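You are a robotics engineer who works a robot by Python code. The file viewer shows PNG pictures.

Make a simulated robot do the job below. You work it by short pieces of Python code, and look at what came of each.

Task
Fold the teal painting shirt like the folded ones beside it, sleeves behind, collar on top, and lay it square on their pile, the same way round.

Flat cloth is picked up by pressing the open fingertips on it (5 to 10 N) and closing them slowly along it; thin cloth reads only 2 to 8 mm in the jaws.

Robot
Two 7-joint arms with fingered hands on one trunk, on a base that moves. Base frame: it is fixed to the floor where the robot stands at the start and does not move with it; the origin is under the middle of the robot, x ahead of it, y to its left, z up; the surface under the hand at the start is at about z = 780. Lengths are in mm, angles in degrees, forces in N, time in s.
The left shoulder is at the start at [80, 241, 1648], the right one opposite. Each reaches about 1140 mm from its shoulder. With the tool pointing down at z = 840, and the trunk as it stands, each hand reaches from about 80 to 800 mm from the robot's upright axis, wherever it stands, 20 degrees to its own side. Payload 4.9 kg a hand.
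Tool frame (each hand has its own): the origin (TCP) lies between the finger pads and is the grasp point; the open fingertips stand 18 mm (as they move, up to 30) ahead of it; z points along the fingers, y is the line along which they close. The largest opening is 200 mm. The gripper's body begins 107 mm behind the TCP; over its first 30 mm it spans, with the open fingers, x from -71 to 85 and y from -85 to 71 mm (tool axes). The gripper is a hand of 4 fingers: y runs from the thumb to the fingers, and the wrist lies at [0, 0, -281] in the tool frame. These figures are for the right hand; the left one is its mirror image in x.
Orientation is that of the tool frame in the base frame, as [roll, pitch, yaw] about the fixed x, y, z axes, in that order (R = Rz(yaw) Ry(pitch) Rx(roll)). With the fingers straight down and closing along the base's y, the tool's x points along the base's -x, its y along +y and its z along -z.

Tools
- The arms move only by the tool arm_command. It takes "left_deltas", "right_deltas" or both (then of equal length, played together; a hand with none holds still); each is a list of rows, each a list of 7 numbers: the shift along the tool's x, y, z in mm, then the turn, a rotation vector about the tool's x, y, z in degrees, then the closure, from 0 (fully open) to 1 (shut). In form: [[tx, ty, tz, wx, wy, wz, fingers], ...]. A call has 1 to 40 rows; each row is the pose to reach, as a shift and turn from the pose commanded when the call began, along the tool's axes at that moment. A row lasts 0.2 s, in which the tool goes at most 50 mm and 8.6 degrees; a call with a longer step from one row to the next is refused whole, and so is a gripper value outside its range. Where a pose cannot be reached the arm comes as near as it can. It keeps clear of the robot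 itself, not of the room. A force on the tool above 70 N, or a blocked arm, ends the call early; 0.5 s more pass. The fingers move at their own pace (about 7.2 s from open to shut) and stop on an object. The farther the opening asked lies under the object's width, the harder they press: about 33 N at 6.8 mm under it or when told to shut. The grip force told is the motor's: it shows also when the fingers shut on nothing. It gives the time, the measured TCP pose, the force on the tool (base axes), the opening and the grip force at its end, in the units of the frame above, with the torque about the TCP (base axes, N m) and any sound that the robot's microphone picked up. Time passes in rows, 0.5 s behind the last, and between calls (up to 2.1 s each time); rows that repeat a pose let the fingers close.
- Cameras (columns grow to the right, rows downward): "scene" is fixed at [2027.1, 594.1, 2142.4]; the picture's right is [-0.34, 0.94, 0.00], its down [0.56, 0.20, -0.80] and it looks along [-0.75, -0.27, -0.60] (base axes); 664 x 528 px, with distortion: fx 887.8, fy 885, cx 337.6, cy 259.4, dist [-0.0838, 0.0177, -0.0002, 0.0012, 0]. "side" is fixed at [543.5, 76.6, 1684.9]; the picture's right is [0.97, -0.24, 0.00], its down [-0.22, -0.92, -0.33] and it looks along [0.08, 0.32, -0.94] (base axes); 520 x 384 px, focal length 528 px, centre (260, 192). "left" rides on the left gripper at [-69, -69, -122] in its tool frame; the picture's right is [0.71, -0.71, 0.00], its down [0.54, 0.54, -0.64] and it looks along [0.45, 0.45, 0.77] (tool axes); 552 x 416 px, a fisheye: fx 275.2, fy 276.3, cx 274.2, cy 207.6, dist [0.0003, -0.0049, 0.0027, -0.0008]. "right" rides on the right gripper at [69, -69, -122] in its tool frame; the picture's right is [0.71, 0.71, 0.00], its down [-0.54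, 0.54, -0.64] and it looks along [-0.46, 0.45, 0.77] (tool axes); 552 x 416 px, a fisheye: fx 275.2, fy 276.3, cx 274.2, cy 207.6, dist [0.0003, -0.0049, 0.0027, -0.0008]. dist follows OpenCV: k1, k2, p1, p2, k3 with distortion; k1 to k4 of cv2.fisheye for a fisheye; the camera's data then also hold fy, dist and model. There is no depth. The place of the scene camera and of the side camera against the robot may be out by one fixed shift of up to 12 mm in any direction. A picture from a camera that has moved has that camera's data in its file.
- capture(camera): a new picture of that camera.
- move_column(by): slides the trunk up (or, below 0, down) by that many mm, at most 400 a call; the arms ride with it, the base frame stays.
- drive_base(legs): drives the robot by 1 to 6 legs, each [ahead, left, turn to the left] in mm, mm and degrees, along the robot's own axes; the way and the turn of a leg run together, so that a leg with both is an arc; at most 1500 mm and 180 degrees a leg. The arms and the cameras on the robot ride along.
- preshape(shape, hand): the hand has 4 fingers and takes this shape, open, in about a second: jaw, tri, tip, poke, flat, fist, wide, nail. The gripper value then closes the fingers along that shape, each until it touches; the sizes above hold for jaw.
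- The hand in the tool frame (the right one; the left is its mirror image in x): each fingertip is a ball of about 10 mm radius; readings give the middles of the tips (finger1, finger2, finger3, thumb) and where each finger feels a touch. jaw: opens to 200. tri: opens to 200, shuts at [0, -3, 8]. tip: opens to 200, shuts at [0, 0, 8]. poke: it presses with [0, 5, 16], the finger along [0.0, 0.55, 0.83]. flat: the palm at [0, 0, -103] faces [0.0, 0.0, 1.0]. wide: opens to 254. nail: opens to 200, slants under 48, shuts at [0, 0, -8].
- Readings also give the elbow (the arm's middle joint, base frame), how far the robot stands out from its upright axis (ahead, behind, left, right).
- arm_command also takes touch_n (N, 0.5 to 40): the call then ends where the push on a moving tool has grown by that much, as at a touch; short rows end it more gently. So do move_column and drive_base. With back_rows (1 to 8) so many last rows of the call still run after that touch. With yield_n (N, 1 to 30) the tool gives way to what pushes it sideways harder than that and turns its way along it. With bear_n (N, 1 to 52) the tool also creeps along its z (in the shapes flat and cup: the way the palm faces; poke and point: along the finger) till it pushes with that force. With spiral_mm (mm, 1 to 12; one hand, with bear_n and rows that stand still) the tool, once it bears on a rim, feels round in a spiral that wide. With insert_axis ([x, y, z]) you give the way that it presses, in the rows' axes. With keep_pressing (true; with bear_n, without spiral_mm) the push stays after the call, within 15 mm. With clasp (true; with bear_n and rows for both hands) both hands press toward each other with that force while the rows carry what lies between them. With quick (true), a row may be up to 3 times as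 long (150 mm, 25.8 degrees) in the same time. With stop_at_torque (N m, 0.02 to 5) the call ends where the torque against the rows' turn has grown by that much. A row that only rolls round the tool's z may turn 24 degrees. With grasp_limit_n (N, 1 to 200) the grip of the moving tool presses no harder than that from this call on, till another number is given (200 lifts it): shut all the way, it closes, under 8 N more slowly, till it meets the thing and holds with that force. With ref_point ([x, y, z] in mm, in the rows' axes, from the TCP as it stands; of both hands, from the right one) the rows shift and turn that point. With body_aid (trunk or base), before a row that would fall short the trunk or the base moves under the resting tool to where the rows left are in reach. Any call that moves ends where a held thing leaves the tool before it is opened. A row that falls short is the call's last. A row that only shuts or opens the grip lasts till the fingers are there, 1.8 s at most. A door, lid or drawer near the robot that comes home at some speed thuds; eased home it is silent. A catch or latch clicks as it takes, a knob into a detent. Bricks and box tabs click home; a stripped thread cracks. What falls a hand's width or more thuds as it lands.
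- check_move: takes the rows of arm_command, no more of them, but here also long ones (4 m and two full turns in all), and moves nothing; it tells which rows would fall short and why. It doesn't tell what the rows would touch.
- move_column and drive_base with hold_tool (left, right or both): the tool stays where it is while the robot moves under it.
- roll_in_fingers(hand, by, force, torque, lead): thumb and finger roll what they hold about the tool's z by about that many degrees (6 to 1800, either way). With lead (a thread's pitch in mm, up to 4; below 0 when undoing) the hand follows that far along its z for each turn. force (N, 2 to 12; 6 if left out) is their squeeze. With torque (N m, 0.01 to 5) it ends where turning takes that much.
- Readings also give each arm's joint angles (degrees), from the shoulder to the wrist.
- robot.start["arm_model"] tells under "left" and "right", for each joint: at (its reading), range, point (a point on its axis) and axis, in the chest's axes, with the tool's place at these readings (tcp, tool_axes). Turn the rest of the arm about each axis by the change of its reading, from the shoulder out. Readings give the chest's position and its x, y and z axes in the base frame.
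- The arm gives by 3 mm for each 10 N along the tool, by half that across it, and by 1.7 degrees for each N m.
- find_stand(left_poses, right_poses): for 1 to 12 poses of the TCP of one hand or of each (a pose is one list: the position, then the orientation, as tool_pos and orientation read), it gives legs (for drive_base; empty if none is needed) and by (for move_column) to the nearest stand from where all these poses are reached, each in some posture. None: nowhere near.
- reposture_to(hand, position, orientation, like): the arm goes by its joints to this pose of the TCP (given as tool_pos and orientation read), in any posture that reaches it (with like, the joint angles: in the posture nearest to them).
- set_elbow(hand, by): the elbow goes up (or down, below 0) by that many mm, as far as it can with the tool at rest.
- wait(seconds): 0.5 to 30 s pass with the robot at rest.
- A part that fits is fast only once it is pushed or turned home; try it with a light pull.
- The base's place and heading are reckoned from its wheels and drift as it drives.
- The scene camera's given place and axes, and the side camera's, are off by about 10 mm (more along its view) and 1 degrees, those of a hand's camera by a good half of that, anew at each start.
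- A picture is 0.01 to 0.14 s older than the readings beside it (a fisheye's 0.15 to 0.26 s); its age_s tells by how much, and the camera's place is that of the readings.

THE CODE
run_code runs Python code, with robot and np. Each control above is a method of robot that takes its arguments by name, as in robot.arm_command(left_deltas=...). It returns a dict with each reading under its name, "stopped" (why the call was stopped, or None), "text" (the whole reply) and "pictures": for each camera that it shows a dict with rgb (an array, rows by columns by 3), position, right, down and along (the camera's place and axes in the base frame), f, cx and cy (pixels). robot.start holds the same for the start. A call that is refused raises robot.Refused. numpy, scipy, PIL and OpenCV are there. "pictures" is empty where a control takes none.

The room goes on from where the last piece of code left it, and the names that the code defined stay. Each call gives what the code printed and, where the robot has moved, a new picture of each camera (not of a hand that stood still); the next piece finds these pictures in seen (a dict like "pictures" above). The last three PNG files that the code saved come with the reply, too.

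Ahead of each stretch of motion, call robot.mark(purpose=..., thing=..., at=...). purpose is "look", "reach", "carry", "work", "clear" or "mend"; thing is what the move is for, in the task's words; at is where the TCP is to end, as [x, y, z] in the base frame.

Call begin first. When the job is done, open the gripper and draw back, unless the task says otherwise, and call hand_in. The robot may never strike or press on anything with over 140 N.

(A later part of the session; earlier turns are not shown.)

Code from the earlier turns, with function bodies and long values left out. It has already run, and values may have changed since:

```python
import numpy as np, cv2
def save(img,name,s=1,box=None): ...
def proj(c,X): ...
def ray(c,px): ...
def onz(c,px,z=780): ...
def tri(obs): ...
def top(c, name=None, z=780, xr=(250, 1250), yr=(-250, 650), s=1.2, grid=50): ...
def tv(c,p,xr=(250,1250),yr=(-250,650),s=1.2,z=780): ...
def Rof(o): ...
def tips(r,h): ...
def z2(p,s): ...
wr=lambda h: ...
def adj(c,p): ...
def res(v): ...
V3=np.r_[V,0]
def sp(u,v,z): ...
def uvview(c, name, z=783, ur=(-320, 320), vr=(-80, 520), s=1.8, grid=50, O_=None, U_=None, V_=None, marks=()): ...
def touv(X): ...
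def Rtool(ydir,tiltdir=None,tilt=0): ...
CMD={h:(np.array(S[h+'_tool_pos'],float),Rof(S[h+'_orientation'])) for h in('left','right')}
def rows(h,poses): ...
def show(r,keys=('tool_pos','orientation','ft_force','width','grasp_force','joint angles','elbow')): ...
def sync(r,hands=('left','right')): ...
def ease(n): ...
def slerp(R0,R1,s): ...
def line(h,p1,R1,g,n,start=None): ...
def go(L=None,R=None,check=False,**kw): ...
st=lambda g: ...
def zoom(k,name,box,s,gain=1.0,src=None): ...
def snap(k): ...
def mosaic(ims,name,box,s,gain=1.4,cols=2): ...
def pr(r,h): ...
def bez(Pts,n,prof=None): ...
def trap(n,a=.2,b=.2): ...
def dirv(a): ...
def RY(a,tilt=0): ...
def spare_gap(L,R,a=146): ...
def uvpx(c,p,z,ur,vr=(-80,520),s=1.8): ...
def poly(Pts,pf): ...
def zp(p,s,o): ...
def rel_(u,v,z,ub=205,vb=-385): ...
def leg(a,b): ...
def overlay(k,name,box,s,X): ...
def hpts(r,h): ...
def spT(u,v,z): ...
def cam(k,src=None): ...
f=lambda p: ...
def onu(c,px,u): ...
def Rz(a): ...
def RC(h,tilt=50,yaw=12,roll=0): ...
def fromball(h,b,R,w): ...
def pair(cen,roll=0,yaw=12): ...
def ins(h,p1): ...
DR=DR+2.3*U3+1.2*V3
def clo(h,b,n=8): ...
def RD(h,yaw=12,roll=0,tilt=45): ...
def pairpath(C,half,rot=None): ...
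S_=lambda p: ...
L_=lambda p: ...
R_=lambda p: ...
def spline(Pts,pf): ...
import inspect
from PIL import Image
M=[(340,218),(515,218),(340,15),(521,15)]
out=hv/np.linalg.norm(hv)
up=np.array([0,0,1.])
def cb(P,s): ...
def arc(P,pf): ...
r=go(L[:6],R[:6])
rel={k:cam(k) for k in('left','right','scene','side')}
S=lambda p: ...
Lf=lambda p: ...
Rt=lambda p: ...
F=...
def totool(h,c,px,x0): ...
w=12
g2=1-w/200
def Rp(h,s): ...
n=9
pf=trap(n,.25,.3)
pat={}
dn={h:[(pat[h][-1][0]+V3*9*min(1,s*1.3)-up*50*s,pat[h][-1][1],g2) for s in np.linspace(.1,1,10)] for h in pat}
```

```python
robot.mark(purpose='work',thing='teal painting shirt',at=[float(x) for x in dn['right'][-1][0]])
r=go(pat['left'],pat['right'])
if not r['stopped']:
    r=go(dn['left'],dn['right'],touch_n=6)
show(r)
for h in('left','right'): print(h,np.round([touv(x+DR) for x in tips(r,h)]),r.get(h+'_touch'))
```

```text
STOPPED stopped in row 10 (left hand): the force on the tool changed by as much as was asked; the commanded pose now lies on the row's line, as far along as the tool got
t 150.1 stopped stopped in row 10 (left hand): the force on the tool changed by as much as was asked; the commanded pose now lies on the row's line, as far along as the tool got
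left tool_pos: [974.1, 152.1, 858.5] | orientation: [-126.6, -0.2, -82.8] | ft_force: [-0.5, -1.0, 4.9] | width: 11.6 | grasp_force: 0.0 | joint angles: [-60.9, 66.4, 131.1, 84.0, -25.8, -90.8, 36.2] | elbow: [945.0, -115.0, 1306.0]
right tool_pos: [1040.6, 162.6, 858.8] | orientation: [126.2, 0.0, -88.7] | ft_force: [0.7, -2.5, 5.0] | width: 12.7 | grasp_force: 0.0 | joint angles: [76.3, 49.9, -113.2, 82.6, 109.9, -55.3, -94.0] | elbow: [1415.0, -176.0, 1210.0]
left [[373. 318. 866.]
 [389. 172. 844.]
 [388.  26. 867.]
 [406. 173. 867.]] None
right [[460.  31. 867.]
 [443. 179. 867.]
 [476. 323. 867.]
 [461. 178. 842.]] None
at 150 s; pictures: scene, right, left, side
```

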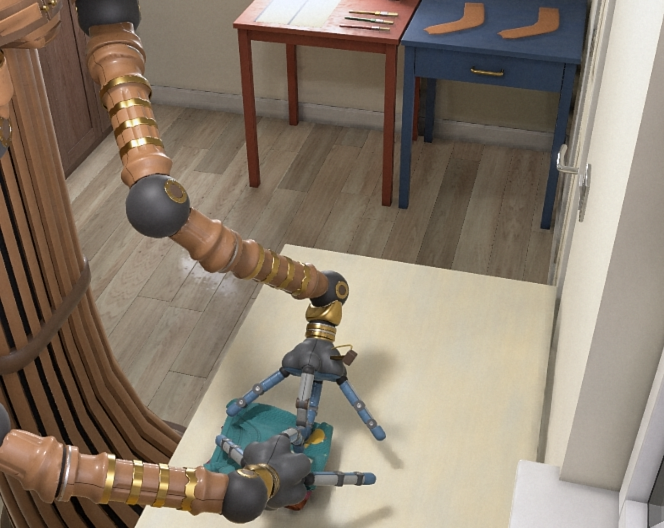

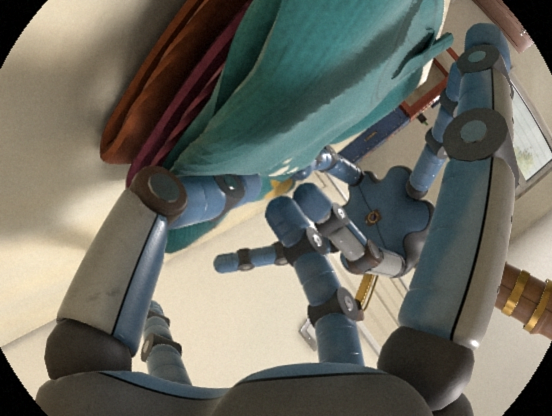

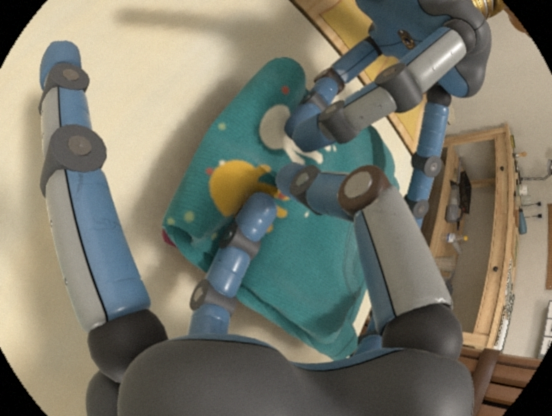

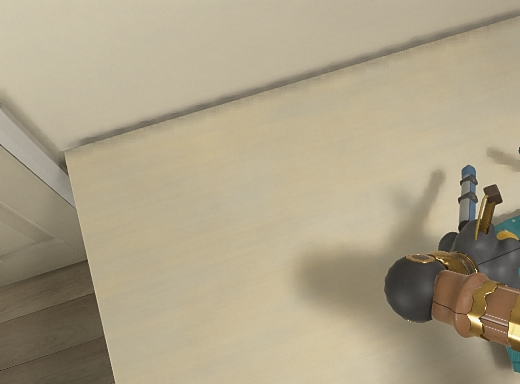

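```python
sync(r,('left','right')) if 0 else None
def two(name,bl=(140,40,420,370),br=(80,0,470,280),s=3):
    a=np.asarray(seen['right']['rgb'])[br[1]:br[3],br[0]:br[2]]; b=np.asarray(seen['left']['rgb'])[bl[1]:bl[3],bl[0]:bl[2]]
    A=Image.fromarray(a).resize((a.shape[1]*s,a.shape[0]*s),Image.LANCZOS); B=Image.fromarray(b).resize((b.shape[1]*s,b.shape[0]*s),Image.LANCZOS)
    I=Image.new('RGB',(A.width+B.width,max(A.height,B.height))); I.paste(A,(0,0)); I.paste(B,(A.width,0)); I.save(name); print('left offset',A.width)
two('s1.png')
uvview(cam('left'),'s2.png',z=828,ur=(280,580),vr=(-60,280),s=3,grid=25,marks=M)
print(r['text'][:1500])
```

```text
left offset 1170
t: 150.1
left_tool_pos: [974.1, 152.1, 858.5]
left_orientation: [-126.6, -0.2, -82.8]
left_ft_force: [-0.5, -1.0, 4.9]
left_wrist_torque: [-0.06, -0.13, -0.29]
left_width: 11.6
left_grasp_force: 0.0
left_shape: tip
left_fingertips: [[-146.3, 0.1, -13.0], [-0.3, 12.8, 6.7], [146.0, -0.3, -12.2], [0.6, -15.6, 7.4]]
left_joint angles: [-60.9, 66.4, 131.1, 84.0, -25.8, -90.8, 36.2]
left_elbow: [945.0, -115.0, 1306.0]
right_tool_pos: [1040.6, 162.6, 858.8]
right_orientation: [126.2, 0.0, -88.7]
right_ft_force: [0.7, -2.5, 5.0]
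right_wrist_torque: [0.19, -0.06, -0.31]
right_width: 12.7
right_grasp_force: 0.0
right_shape: tip
right_fingertips: [[146.4, 0.4, -12.7], [-0.4, 15.5, 7.8], [-146.4, 0.7, -12.9], [-0.3, -15.1, 7.5]]
right_joint angles: [76.3, 49.9, -113.2, 82.6, 109.9, -55.3, -94.0]
right_elbow: [1415.0, -176.0, 1210.0]
left joints allow a turn about the tool's z of: [260.0, -150.0]
right joints allow a turn about the tool's z of: [290.0, -80.0]
trunk travel left (down, up): [-528.0, 312.0]
robot x, y, heading: [881.5, -423.0, 95.3]
stands out: [730.0, 300.0, 340.0, 650.0]
chest position: [885.2, -418.3, 1509.8]
chest axes: [[-0.0938, 0.9956, -0.0028], [-0.9956, -0.0937, 0.0026], [0.0023, 0.0031, 1.0]]
stopped in row 10 (left hand): the force on the tool changed by as much as was asked; the commanded pose now lies on the row's line, as far along as the tool got
at 150 s; pictures: s2.png
```

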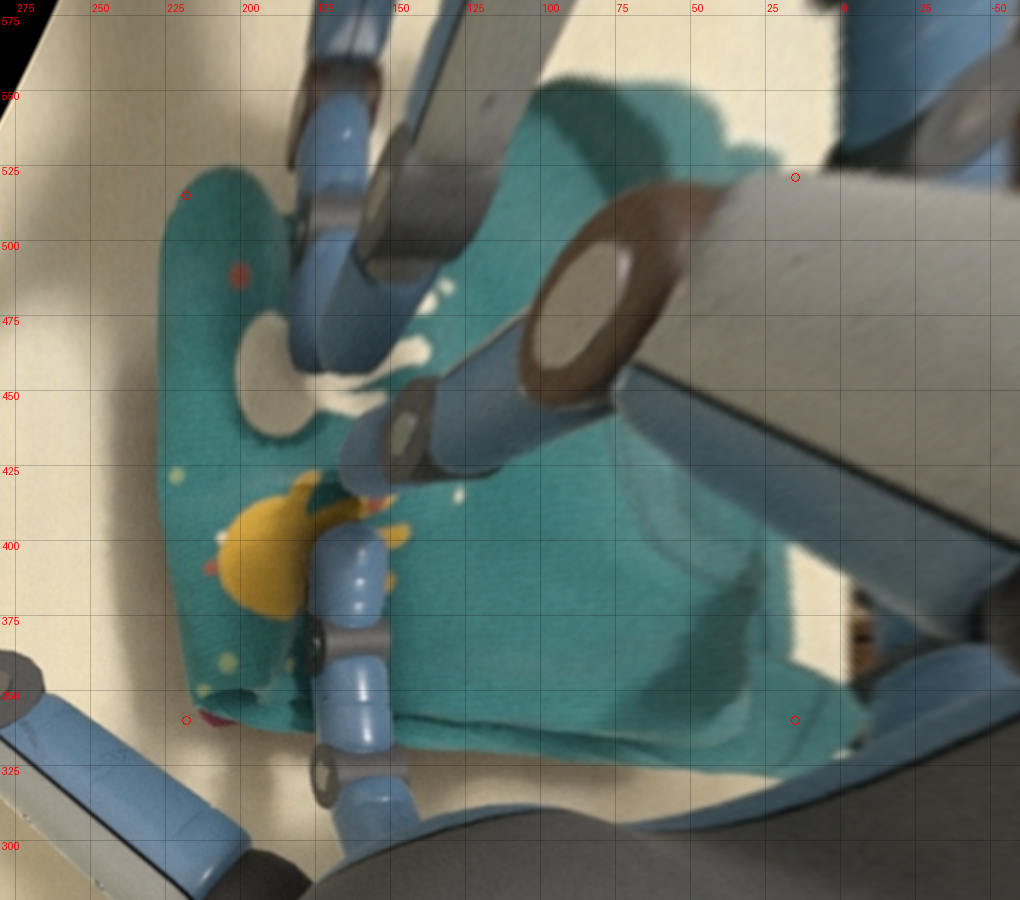

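```python
keepR={h:CMD[h][1] for h in CMD}
sync(r)
nxt={}
n=5; pf=trap(n,.3,.3)
for h,sg in(('left',-1),('right',1)):
    p0,R0=CMD[h]; R1=keepR[h]
    e=fromball(h,(425+sg*36,201+sg*2.5,880),R1,w)
    P=arc([p0,p0+up*28,e+up*3-V3*20,e],pf)
    nxt[h]=[(P[i],slerp(R0,R1,s),g2) for i,s in enumerate(pf)]
t=go(nxt['left'],nxt['right'],check=True)
if t.startswith('every'):
    robot.mark(purpose='work',thing='teal painting shirt',at=[float(x) for x in nxt['right'][-1][0]])
    r=go(nxt['left'],nxt['right']); show(r)
    for h in('left','right'): print(h,np.round([touv(x+DR) for x in tips(r,h)]))
    for k in('left','right','scene'): snap(k)
    two('s1.png',bl=(140,40,440,400),br=(60,0,480,260))
```

```text
every row is in reach
left fingertips at the last pose, as now bent (base frame): [[945.0, 322.0, 905.0], [972.0, 178.0, 881.0], [983.0, 32.0, 903.0], [990.0, 181.0, 905.0]]
right fingertips at the last pose, as now bent (base frame): [[1054.0, 43.0, 904.0], [1024.0, 188.0, 904.0], [1046.0, 335.0, 904.0], [1041.0, 189.0, 878.0]]
t 152.6 stopped None
left tool_pos: [974.0, 178.3, 896.3] | orientation: [-125.6, 0.3, -82.6] | ft_force: [-0.5, -0.3, -0.2] | width: 12.3 | grasp_force: 0.2 | joint angles: [-60.1, 69.0, 128.5, 85.7, -27.2, -93.0, 37.9] | elbow: [949.0, -104.0, 1325.0]
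right tool_pos: [1039.5, 188.7, 896.4] | orientation: [125.7, -0.3, -88.1] | ft_force: [1.5, -2.7, 0.4] | width: 11.4 | grasp_force: 0.0 | joint angles: [73.6, 52.3, -109.7, 83.6, 111.5, -57.2, -91.3] | elbow: [1420.0, -156.0, 1225.0]
left [[374. 344. 905.]
 [391. 199. 879.]
 [391.  52. 903.]
 [408. 199. 905.]]
right [[463.  57. 905.]
 [444. 205. 904.]
 [475. 350. 904.]
 [461. 204. 879.]]
left offset 1260
at 153 s; pictures: scene, right, left, side
```

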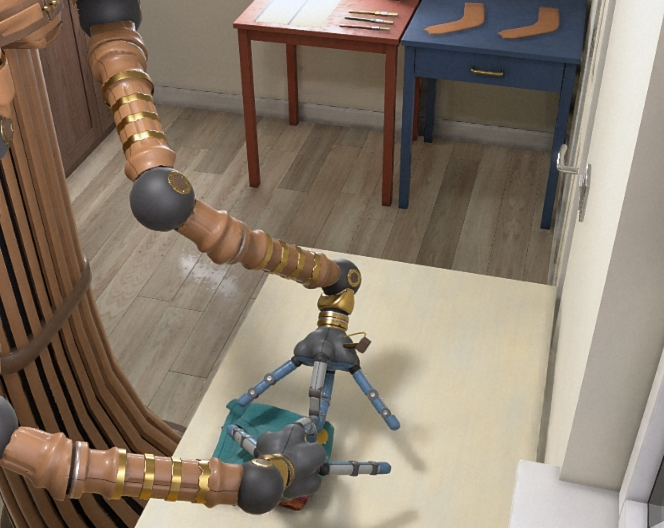

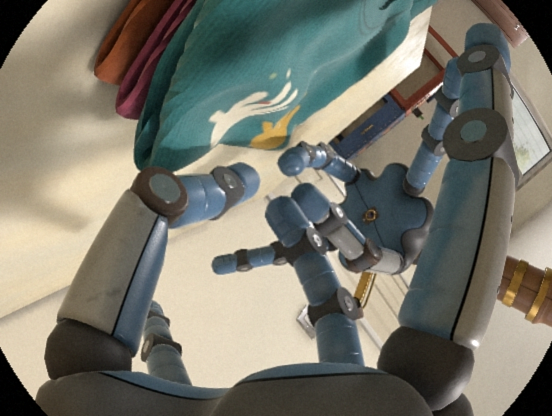

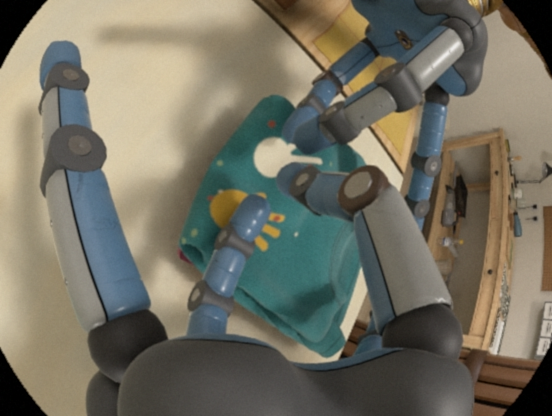

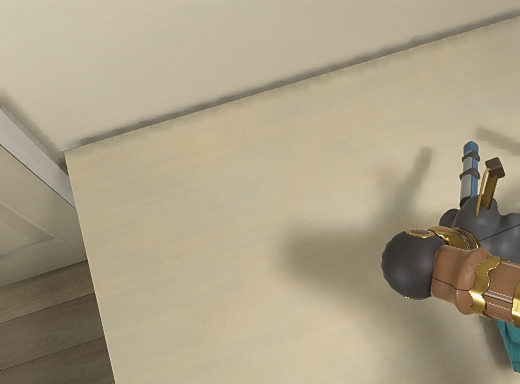

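```python
two('s1.png',bl=(160,70,400,370),br=(80,0,440,220),s=3)
uvview(cam('left'),'s2.png',z=845,ur=(280,580),vr=(-60,280),s=3,grid=25,marks=M)
uvview(cam('right'),'s3.png',z=845,ur=(280,580),vr=(-60,280),s=3,grid=25,marks=M)
```

```text
left offset 1080
at 153 s; pictures: s1.png, s2.png, s3.png
```

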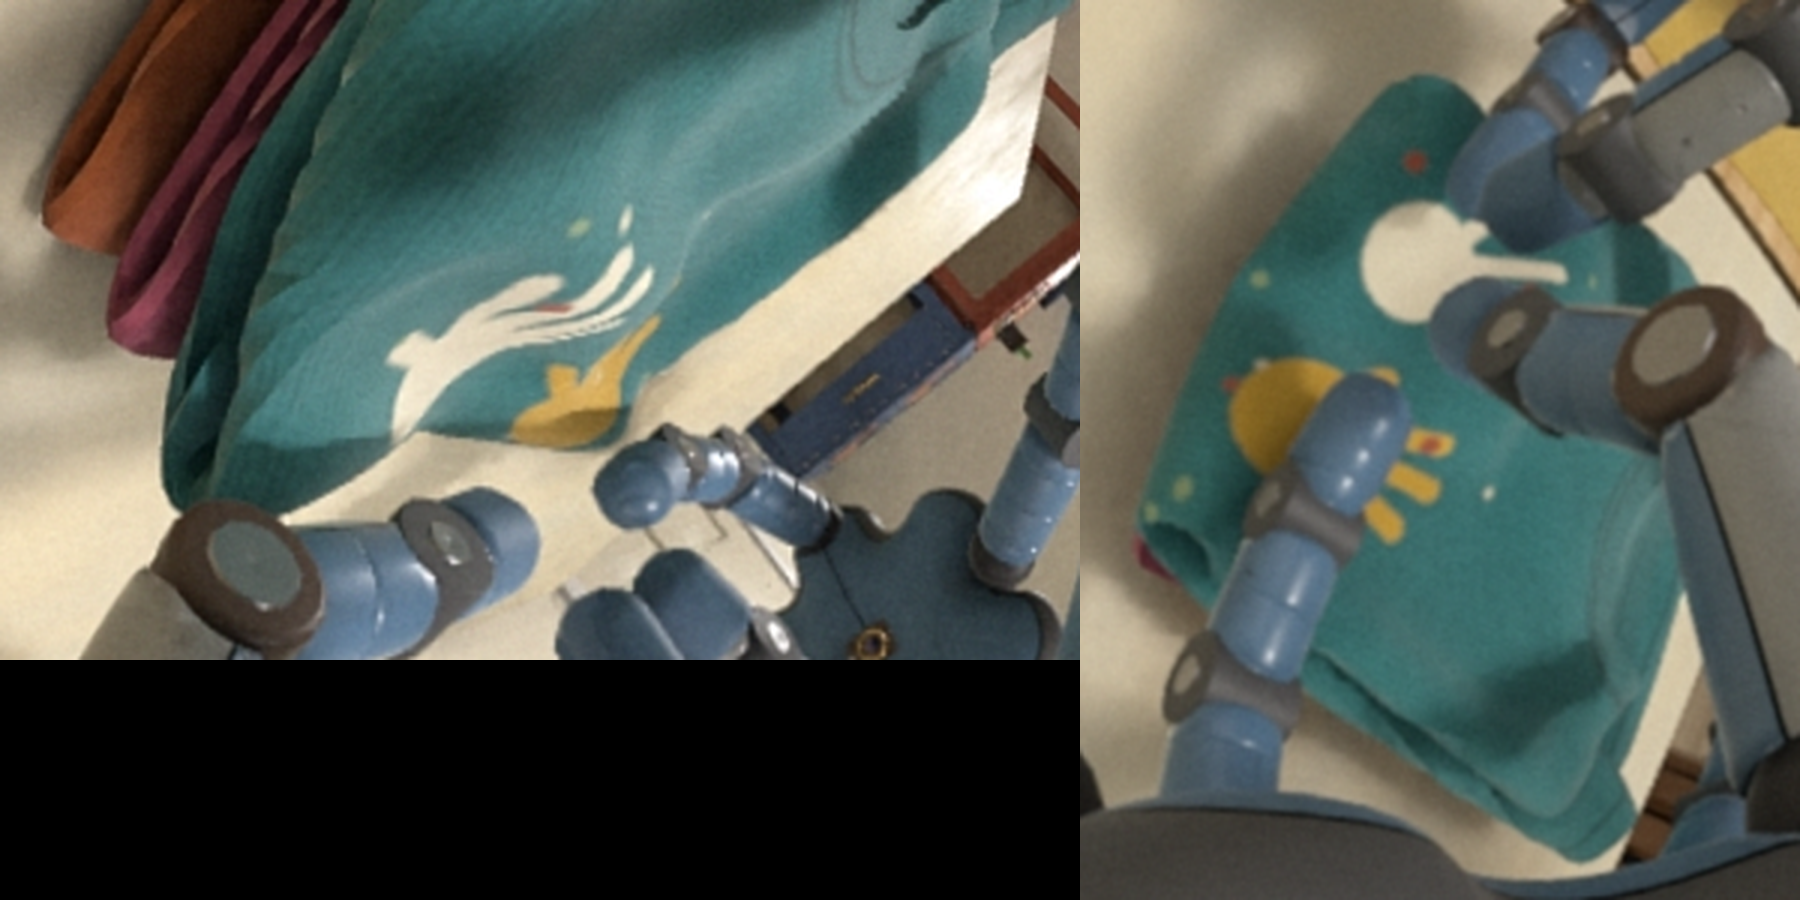

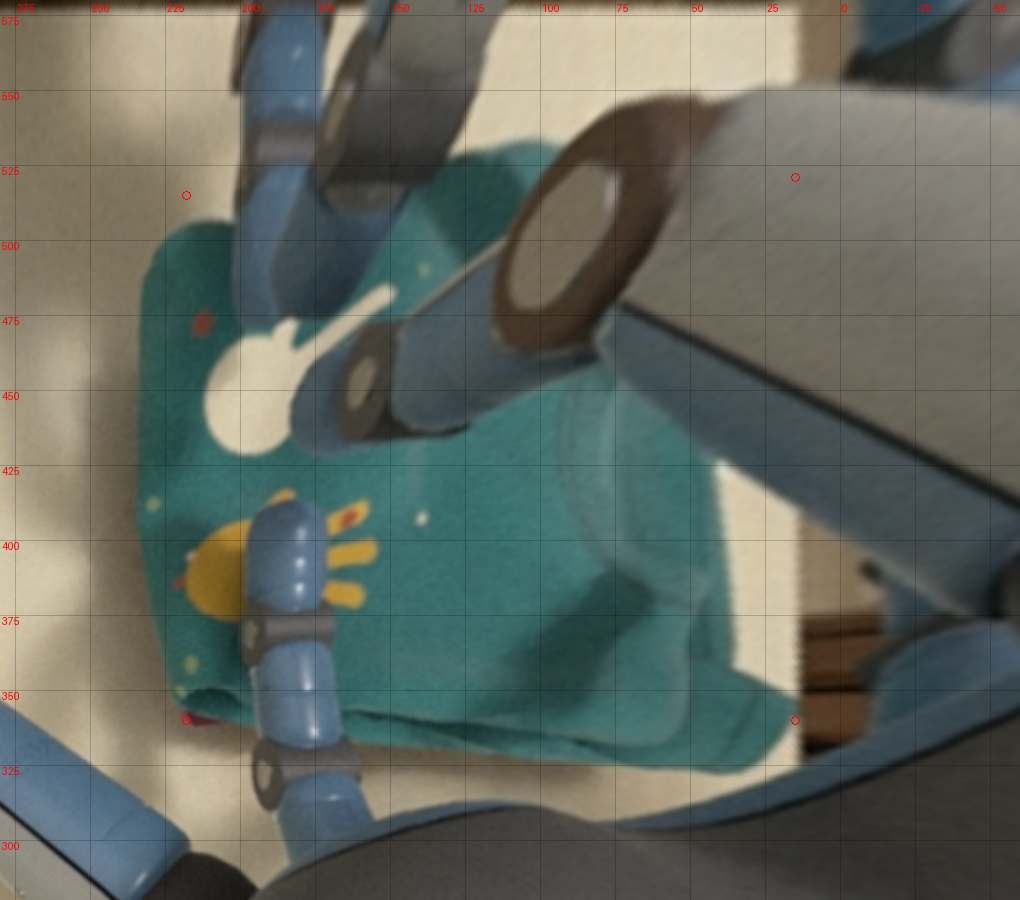

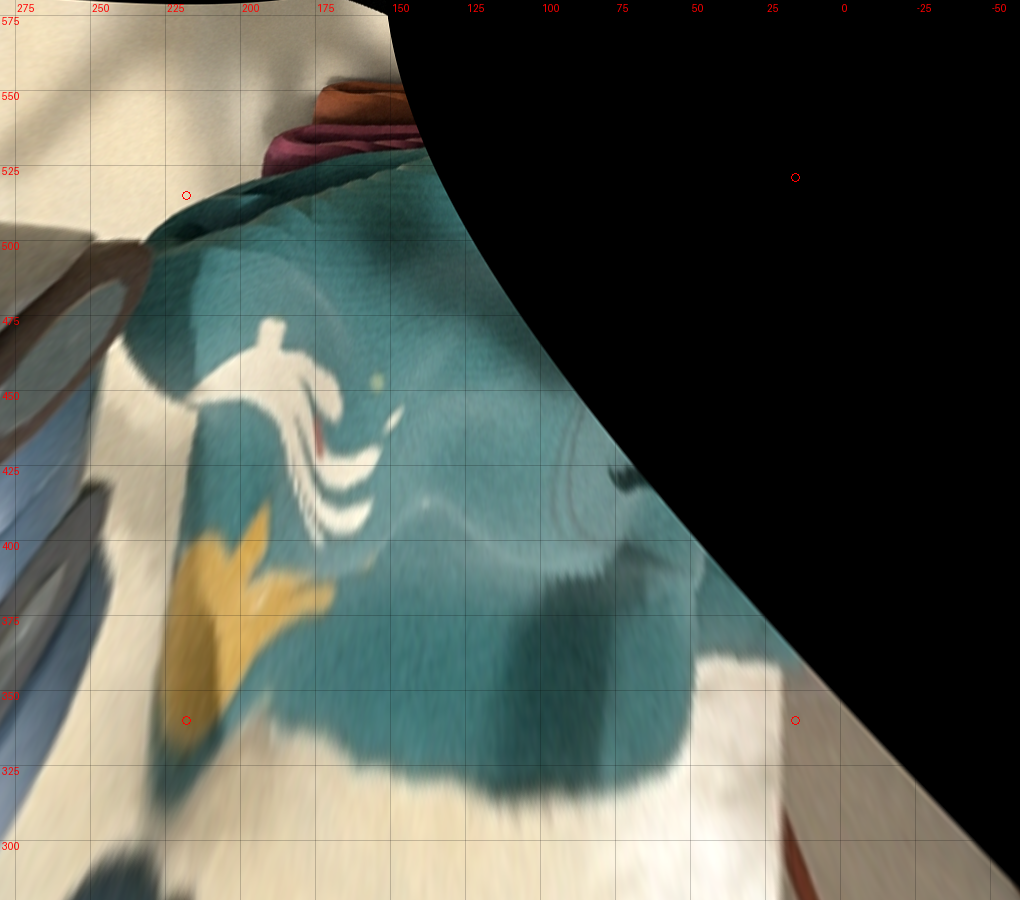

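```python
Rt=lambda p:zp(p,3,(80,0)); Lf=lambda p:zp((p[0]-1080,p[1]),3,(160,70))
F={'red on yellow':[('left',Lf((1431,444))),('right',Rt((648,330)))],
'green by white':[('left',Lf((1593,281))),('right',Rt((578,228)))],
'white dot':[('left',Lf((1487,492))),('right',Rt((707,214)))],
'white thumb':[('left',Lf((1478,226))),('right',Rt((395,352)))]}
for k,v in F.items():
    X,e=tri([(cam(c),p) for c,p in v]); print(k,np.round(touv(X)),e)
print({h:np.round(CMD[h][0],1) for h in CMD}, r['t'])
dn={}
for h in('left','right'):
    p0,R0=CMD[h]
    dn[h]=[(p0+V3*4*min(1,s*1.3)-up*48*s,R0,g2) for s in np.linspace(.1,1,10)]
t=go(dn['left'],dn['right'],check=True)
```

```text
red on yellow [404. 168. 853.] [array([0. , 0.1]), array([-0.1,  0. ])]
green by white [479. 149. 858.] [array([-0.4, -0.5]), array([ 1.2, -0.4])]
white dot [408. 138. 843.] [array([0.2, 0.2]), array([-0.3,  0.1])]
white thumb [473. 188. 846.] [array([-1.2, -2.8]), array([ 4.1, -2.9])]
{'left': array([973.1, 178.4, 897.6]), 'right': array([1038.7,  188.5,  897.6])} 152.6
every row is in reach
left fingertips at the last pose, as now bent (base frame): [[945.0, 326.0, 857.0], [972.0, 183.0, 830.0], [983.0, 37.0, 855.0], [990.0, 185.0, 857.0]]
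right fingertips at the last pose, as now bent (base frame): [[1054.0, 47.0, 856.0], [1024.0, 192.0, 856.0], [1045.0, 339.0, 856.0], [1042.0, 193.0, 831.0]]
at 153 s; pictures: scene, side
```

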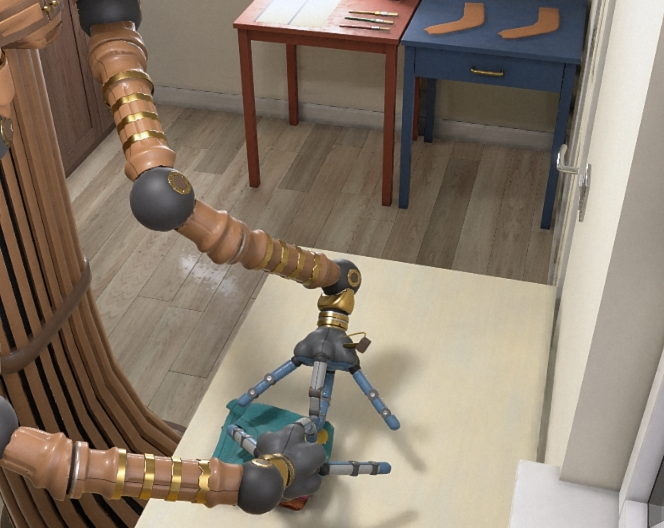

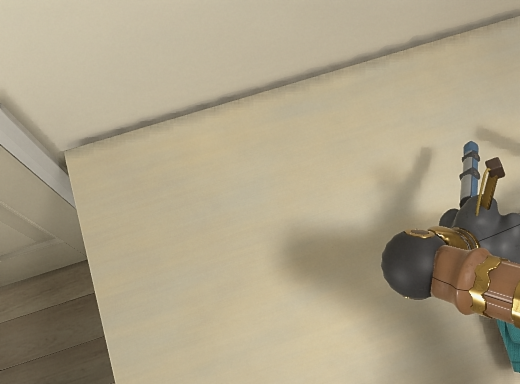

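```python
for h in('left','right'):
    p0,R0=CMD[h]
    dn[h]=[(p0-up*48*s,R0,g2) for s in np.linspace(.1,1,10)]
robot.mark(purpose='work',thing='teal painting shirt',at=[float(x) for x in dn['right'][-1][0]])
r=go(dn['left'],dn['right'],touch_n=7)
show(r)
for h in('left','right'): print(h,np.round([touv(x+DR) for x in tips(r,h)]))
```

```text
STOPPED stopped in row 10 (left hand): the force on the tool changed by as much as was asked; the commanded pose now lies on the row's line, as far along as the tool got
t 155.1 stopped stopped in row 10 (left hand): the force on the tool changed by as much as was asked; the commanded pose now lies on the row's line, as far along as the tool got
left tool_pos: [973.4, 178.7, 859.9] | orientation: [-125.8, 0.4, -82.6] | ft_force: [0.9, 0.0, 6.2] | width: 12.9 | grasp_force: 0.1 | joint angles: [-58.6, 65.7, 129.0, 80.2, -25.7, -90.1, 37.7] | elbow: [933.0, -103.0, 1301.0]
right tool_pos: [1039.5, 188.6, 858.3] | orientation: [125.7, -0.2, -88.1] | ft_force: [0.2, -2.4, 2.0] | width: 11.7 | grasp_force: 0.0 | joint angles: [72.0, 49.3, -109.3, 77.9, 111.5, -57.6, -95.6] | elbow: [1402.0, -154.0, 1207.0]
left [[374. 344. 868.]
 [390. 199. 846.]
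 [390.  53. 866.]
 [407. 199. 868.]]
right [[463.  57. 867.]
 [444. 205. 866.]
 [475. 350. 866.]
 [462. 204. 841.]]
at 155 s; pictures: scene, right, left, side
```

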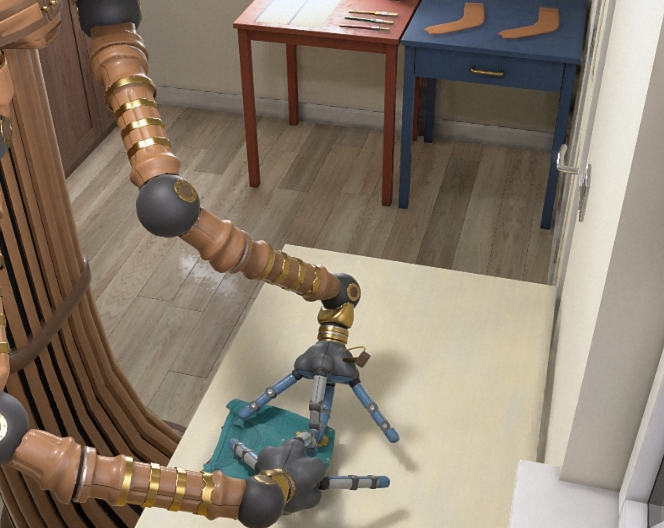

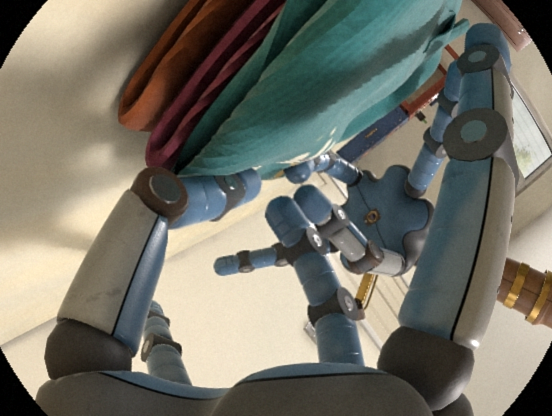

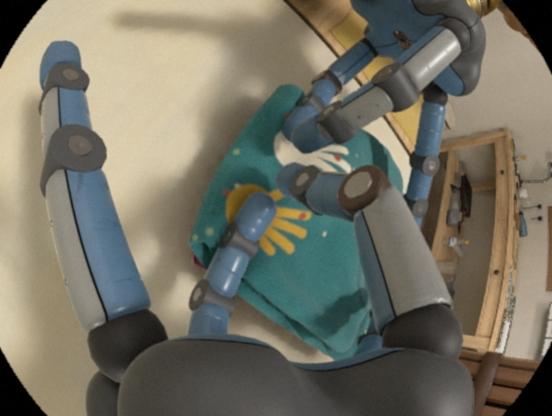

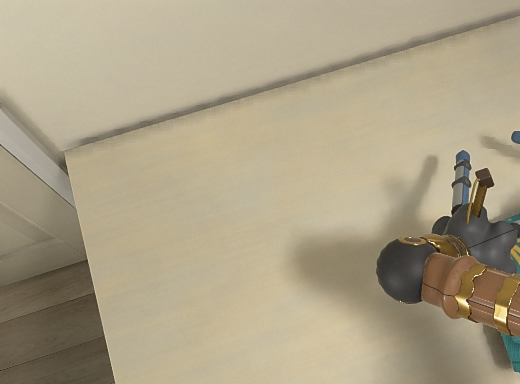

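```python
sync(r)
n=14; pf=trap(n,.25,.3)
eL=spT(245,90,1000); eR=spT(620,-60,1000)
bk={}
for h,sg,e in(('left',-1,eL),('right',1,eR)):
    p0,R0=CMD[h]; R1=RD(h,roll=0,yaw=0,tilt=40)
    P=arc([p0,p0+up*80,p0+up*140+(e-p0)*np.array([.45,.35,0]),e],pf)
    bk[h]=[(P[i],slerp(R0,R1,s),g2 if i<2 else 1-min(90,12+7*(i-1))/200) for i,s in enumerate(pf)]
print(np.round([touv(x[0]+DR) for x in bk['right']]))
t=go(bk['left'],bk['right'],check=True)
if t.startswith('every'):
    robot.mark(purpose='clear',thing='teal painting shirt',at=[float(x) for x in eR])
    r=go(bk['left'],bk['right']); show(r)
```

```text
[[ 459.  204.  863.]
 [ 461.  202.  879.]
 [ 467.  193.  902.]
 [ 481.  174.  929.]
 [ 498.  149.  950.]
 [ 516.  122.  966.]
 [ 534.   93.  977.]
 [ 552.   63.  986.]
 [ 570.   32.  992.]
 [ 588.    1.  997.]
 [ 602.  -26.  999.]
 [ 612.  -45. 1000.]
 [ 618.  -56. 1000.]
 [ 620.  -60. 1000.]]
every row is in reach
left fingertips at the last pose, as now bent (base frame): [[816.0, 204.0, 1008.0], [829.0, 58.0, 985.0], [838.0, -87.0, 1008.0], [853.0, 60.0, 1003.0]]
right fingertips at the last pose, as now bent (base frame): [[1238.0, -208.0, 1009.0], [1202.0, -64.0, 1003.0], [1217.0, 83.0, 1010.0], [1225.0, -62.0, 984.0]]
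t 158.3 stopped None
left tool_pos: [835.5, 58.7, 998.9] | orientation: [-139.6, -0.2, -85.5] | ft_force: [1.3, 1.5, -1.6] | width: 90.8 | grasp_force: 0.1 | joint angles: [-67.3, 74.3, 123.1, 119.6, -40.6, -107.8, 26.5] | elbow: [992.0, -135.0, 1367.0]
right tool_pos: [1218.9, -63.0, 999.4] | orientation: [140.1, 0.2, -86.1] | ft_force: [1.0, -1.1, 0.1] | width: 90.8 | grasp_force: 0.1 | joint angles: [104.5, 85.3, -131.6, 122.8, 108.2, -47.9, -90.0] | elbow: [1557.0, -361.0, 1446.0]
at 158 s; pictures: scene, right, left, side
```

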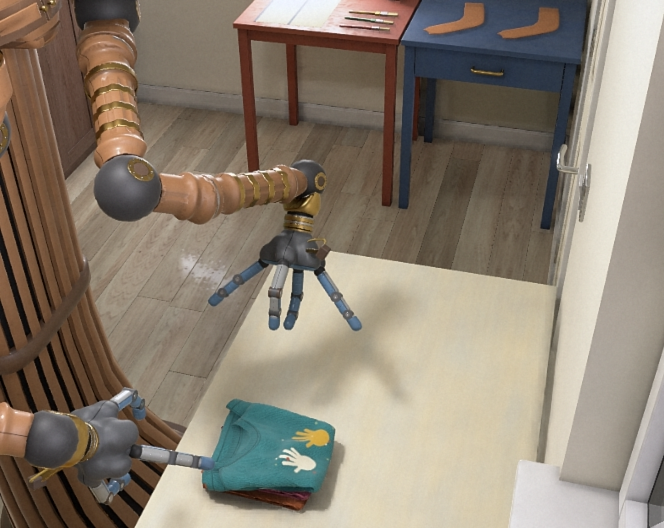

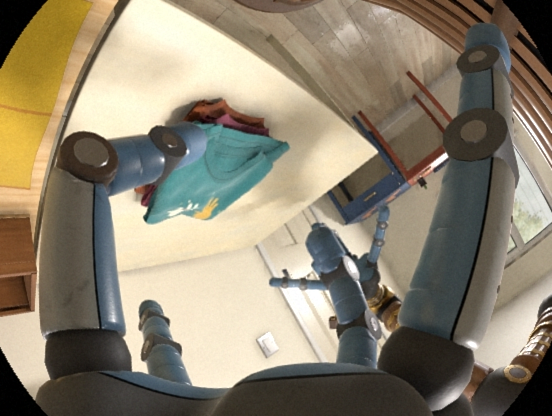

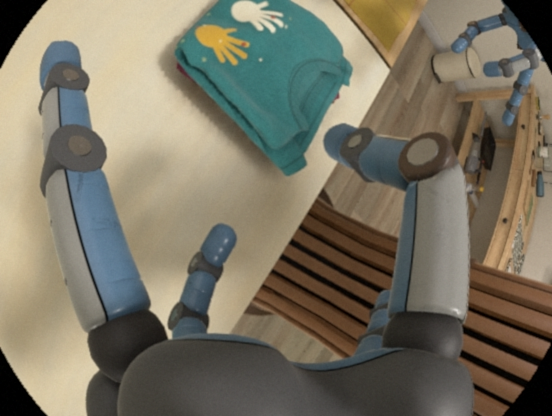

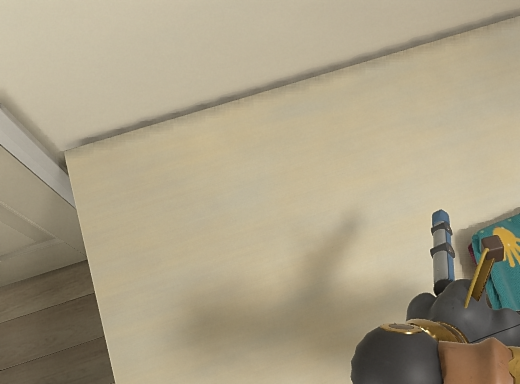

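```python
def avg(k,n=5):
    ims=[np.asarray(snap(k)['rgb']).astype(float) for _ in range(n)]
    seen[k]=dict(seen[k]); seen[k]['rgb']=np.mean(ims,0).astype(np.uint8)
for k in('scene','left','right','side'): avg(k)
fin={k:cam(k) for k in('scene','left','right','side')}
zoom('scene','s1.png',(185,385,360,528),7)
two('s2.png',bl=(160,0,370,190),br=(120,85,310,235),s=5)
uvview(fin['scene'],'s3.png',z=832,ur=(280,580),vr=(-60,280),s=3,grid=25,marks=M)
```

```text
left offset 950
at 158 s; pictures: s1.png, s2.png, s3.png
```

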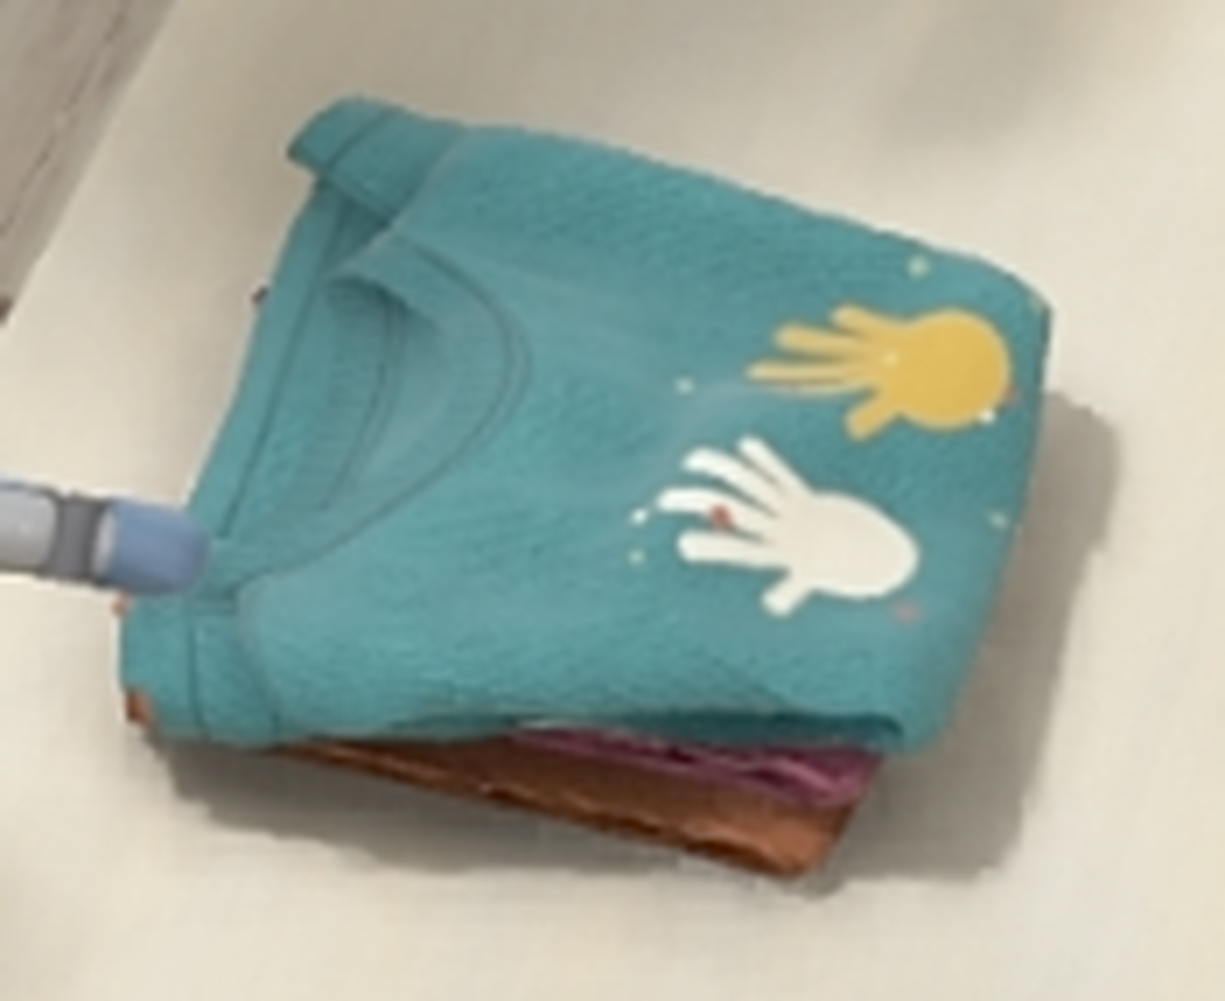

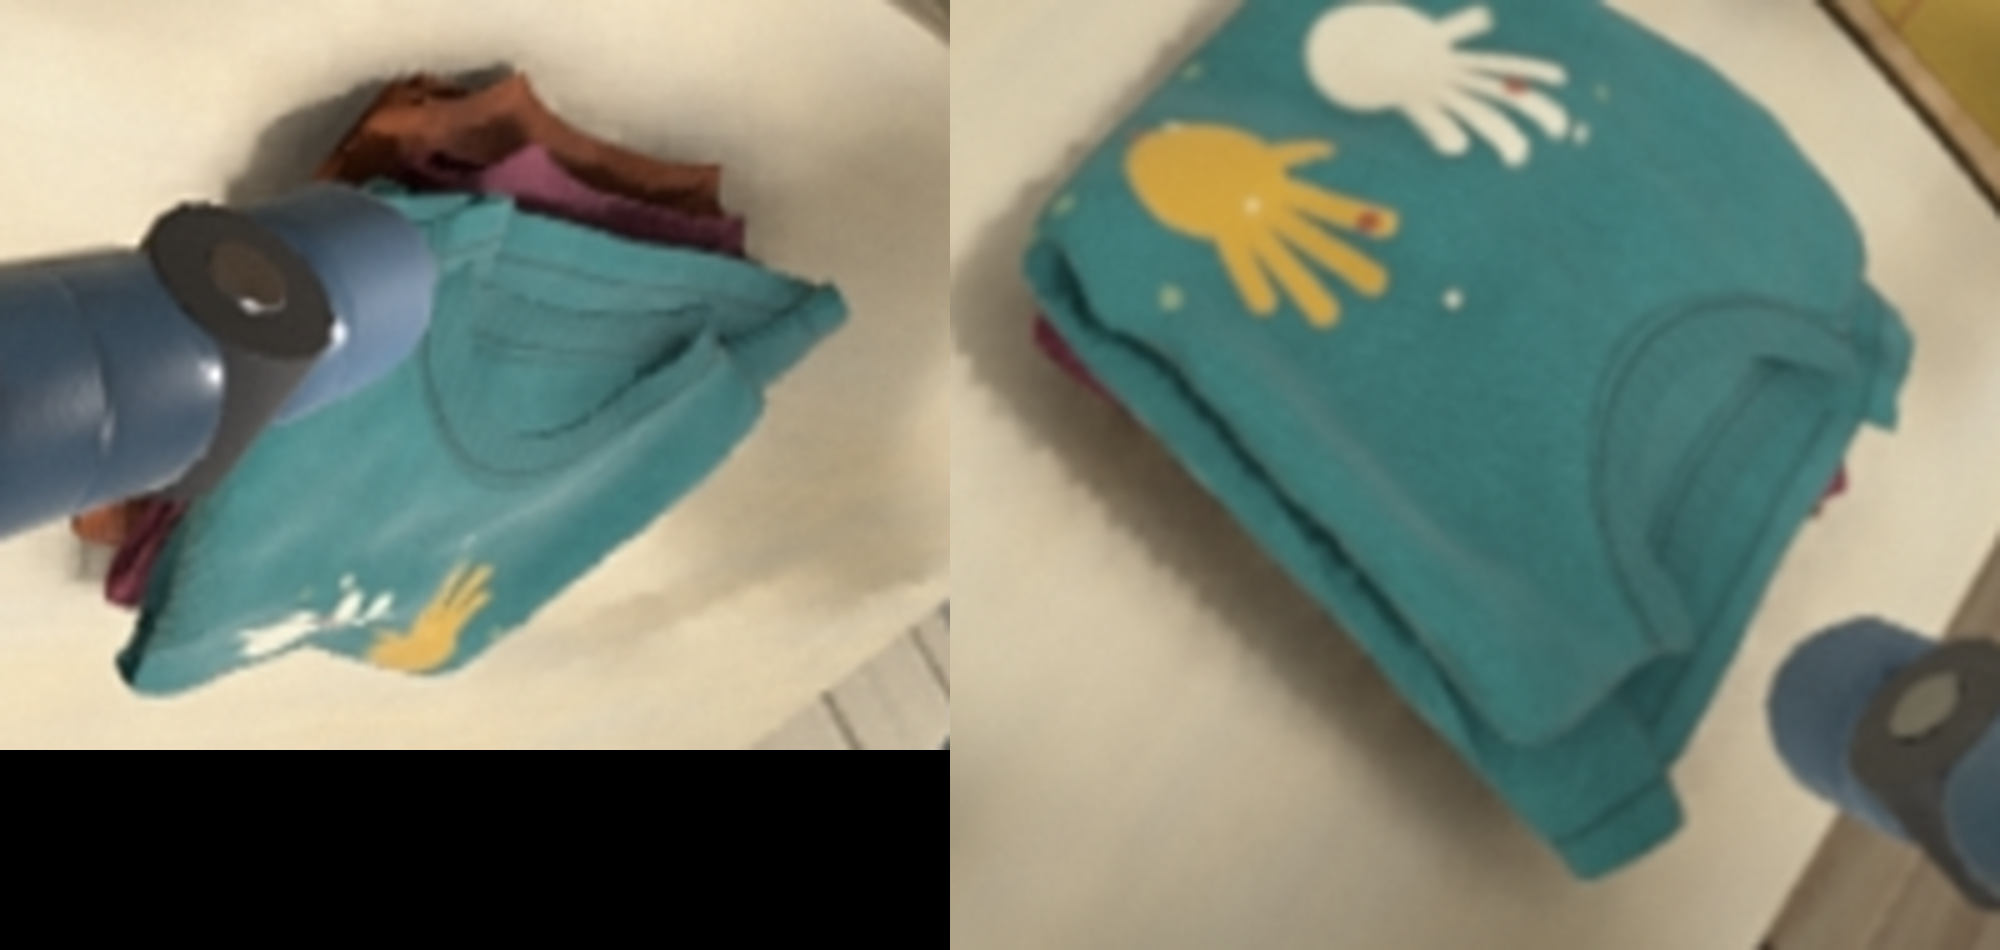

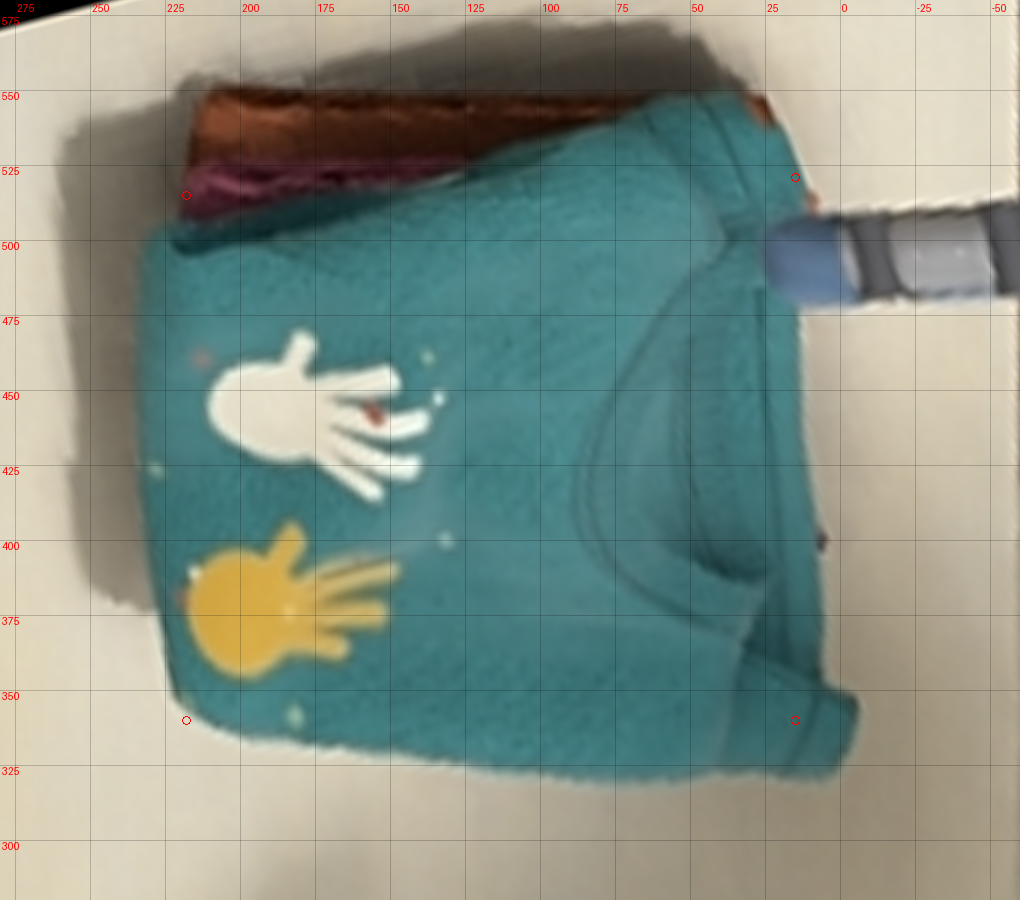

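```python
S=lambda p:zp(p,7,(185,385)); Rt=lambda p:zp(p,5,(120,85)); Lf=lambda p:zp((p[0]-950,p[1]),5,(160,0))
F={'hem near tip':[('scene',S((290,152))),('left',Lf((1683,825))),('right',Rt((835,285)))],
'hem near outer':[('scene',S((352,97))),('left',Lf((1587,880))),('right',Rt((848,315)))],
'hem far inner':[('left',Lf((1895,430))),('right',Rt((514,198)))],
'hem far outer':[('scene',S((160,735))),('right',Rt((372,183)))],
'collar near tip':[('scene',S((330,278))),('left',Lf((1680,655))),('right',Rt((712,328)))],
'collar far tip':[('left',Lf((1858,372))),('right',Rt((478,280)))],
'shoulder near':[('scene',S((470,128))),('left',Lf((1525,742))),('right',Rt((765,398)))],
'white dot':[('scene',S((685,385))),('left',Lf((1452,298))),('right',Rt((470,540)))],
'red on white':[('scene',S((720,516))),('left',Lf((1516,86))),('right',Rt((325,622)))],
'green by white':[('scene',S((636,556))),('left',Lf((1601,92))),('right',Rt((305,594)))],
'green near':[('scene',S((918,265))),('left',Lf((1171,297))),('right',Rt((497,633)))],
'green nose':[('scene',S((997,519))),('left',Lf((1193,70)))],
'dot on yellow':[('scene',S((889,357))),('left',Lf((1252,205)))],
'dot at yellow rim':[('scene',S((987,414))),('left',Lf((1172,128)))],
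'nose far corner':[('scene',S((925,735))),('right',Rt((122,665)))],
'magenta collar tip near':[('scene',S((257,297))),('right',Rt((744,217)))],
'magenta collar tip far':[('left',Lf((1845,490))),('right',Rt((540,146)))],
}
for k,v in F.items():
    X,e=tri([(fin[c],p) for c,p in v]); print(k,np.round(touv(X)),e)
uvview(fin['left'],'s1.png',z=828,ur=(280,580),vr=(-60,280),s=3,grid=25,marks=M)
uvview(fin['right'],'s2.png',z=822,ur=(280,580),vr=(-60,280),s=3,grid=25,marks=M)
c0s=cam('scene',src=robot.start['pictures'])
uvview(c0s,'s3.png',z=815,ur=(280,580),vr=(-60,280),s=3,grid=25,marks=M)
```

```text
hem near tip [346.  -3. 832.] [array([0.6, 0.2]), array([ 0.1, -0.8]), array([ 1.1, -0.4])]
hem near outer [318.   8. 829.] [array([1.8, 0.4]), array([ 1.7, -0.1]), array([ 1. , -0.8])]
hem far inner [495.   8. 830.] [array([-0.1, -0.4]), array([ 0.5, -0.3])]
hem far outer [531.  26. 814.] [array([ 0.2, -3.1]), array([-3.9, -2.1])]
collar near tip [385.  25. 832.] [array([ 1.7, -1. ]), array([ 1.1, -2.1]), array([ 1.1, -2.4])]
collar far tip [492.  32. 838.] [array([0., 0.]), array([-0.,  0.])]
shoulder near [331.  48. 839.] [array([1.4, 0.7]), array([1.4, 0.3]), array([ 0.8, -0.3])]
white dot [408. 136. 842.] [array([ 0.7, -0. ]), array([ 0.5, -1.6]), array([ 1. , -1.2])]
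red on white [461. 164. 857.] [array([ 0.7, -0.1]), array([ 0.7, -1.7]), array([ 1. , -1.6])]
green by white [480. 147. 857.] [array([0.9, 0. ]), array([ 0.9, -1.7]), array([ 1.2, -1.7])]
green near [355. 187. 849.] [array([ 0.4, -0.1]), array([ 0.1, -2. ]), array([ 0.9, -1. ])]
green nose [418. 226. 825.] [array([0.1, 0. ]), array([0.1, 0.1])]
dot on yellow [386. 187. 845.] [array([0.1, 0. ]), array([0.1, 0.1])]
dot at yellow rim [393. 216. 837.] [array([-0.1,  0. ]), array([-0.1, -0. ])]
nose far corner [501. 230. 834.] [array([0. , 0.4]), array([0.3, 0.1])]
magenta collar tip near [385.  -2. 812.] [array([0.1, 0.4]), array([0.5, 0.2])]
magenta collar tip far [480.   1. 811.] [array([-0.3, -0.6]), array([ 0.8, -0.4])]
at 158 s; pictures: s1.png, s2.png, s3.png
```

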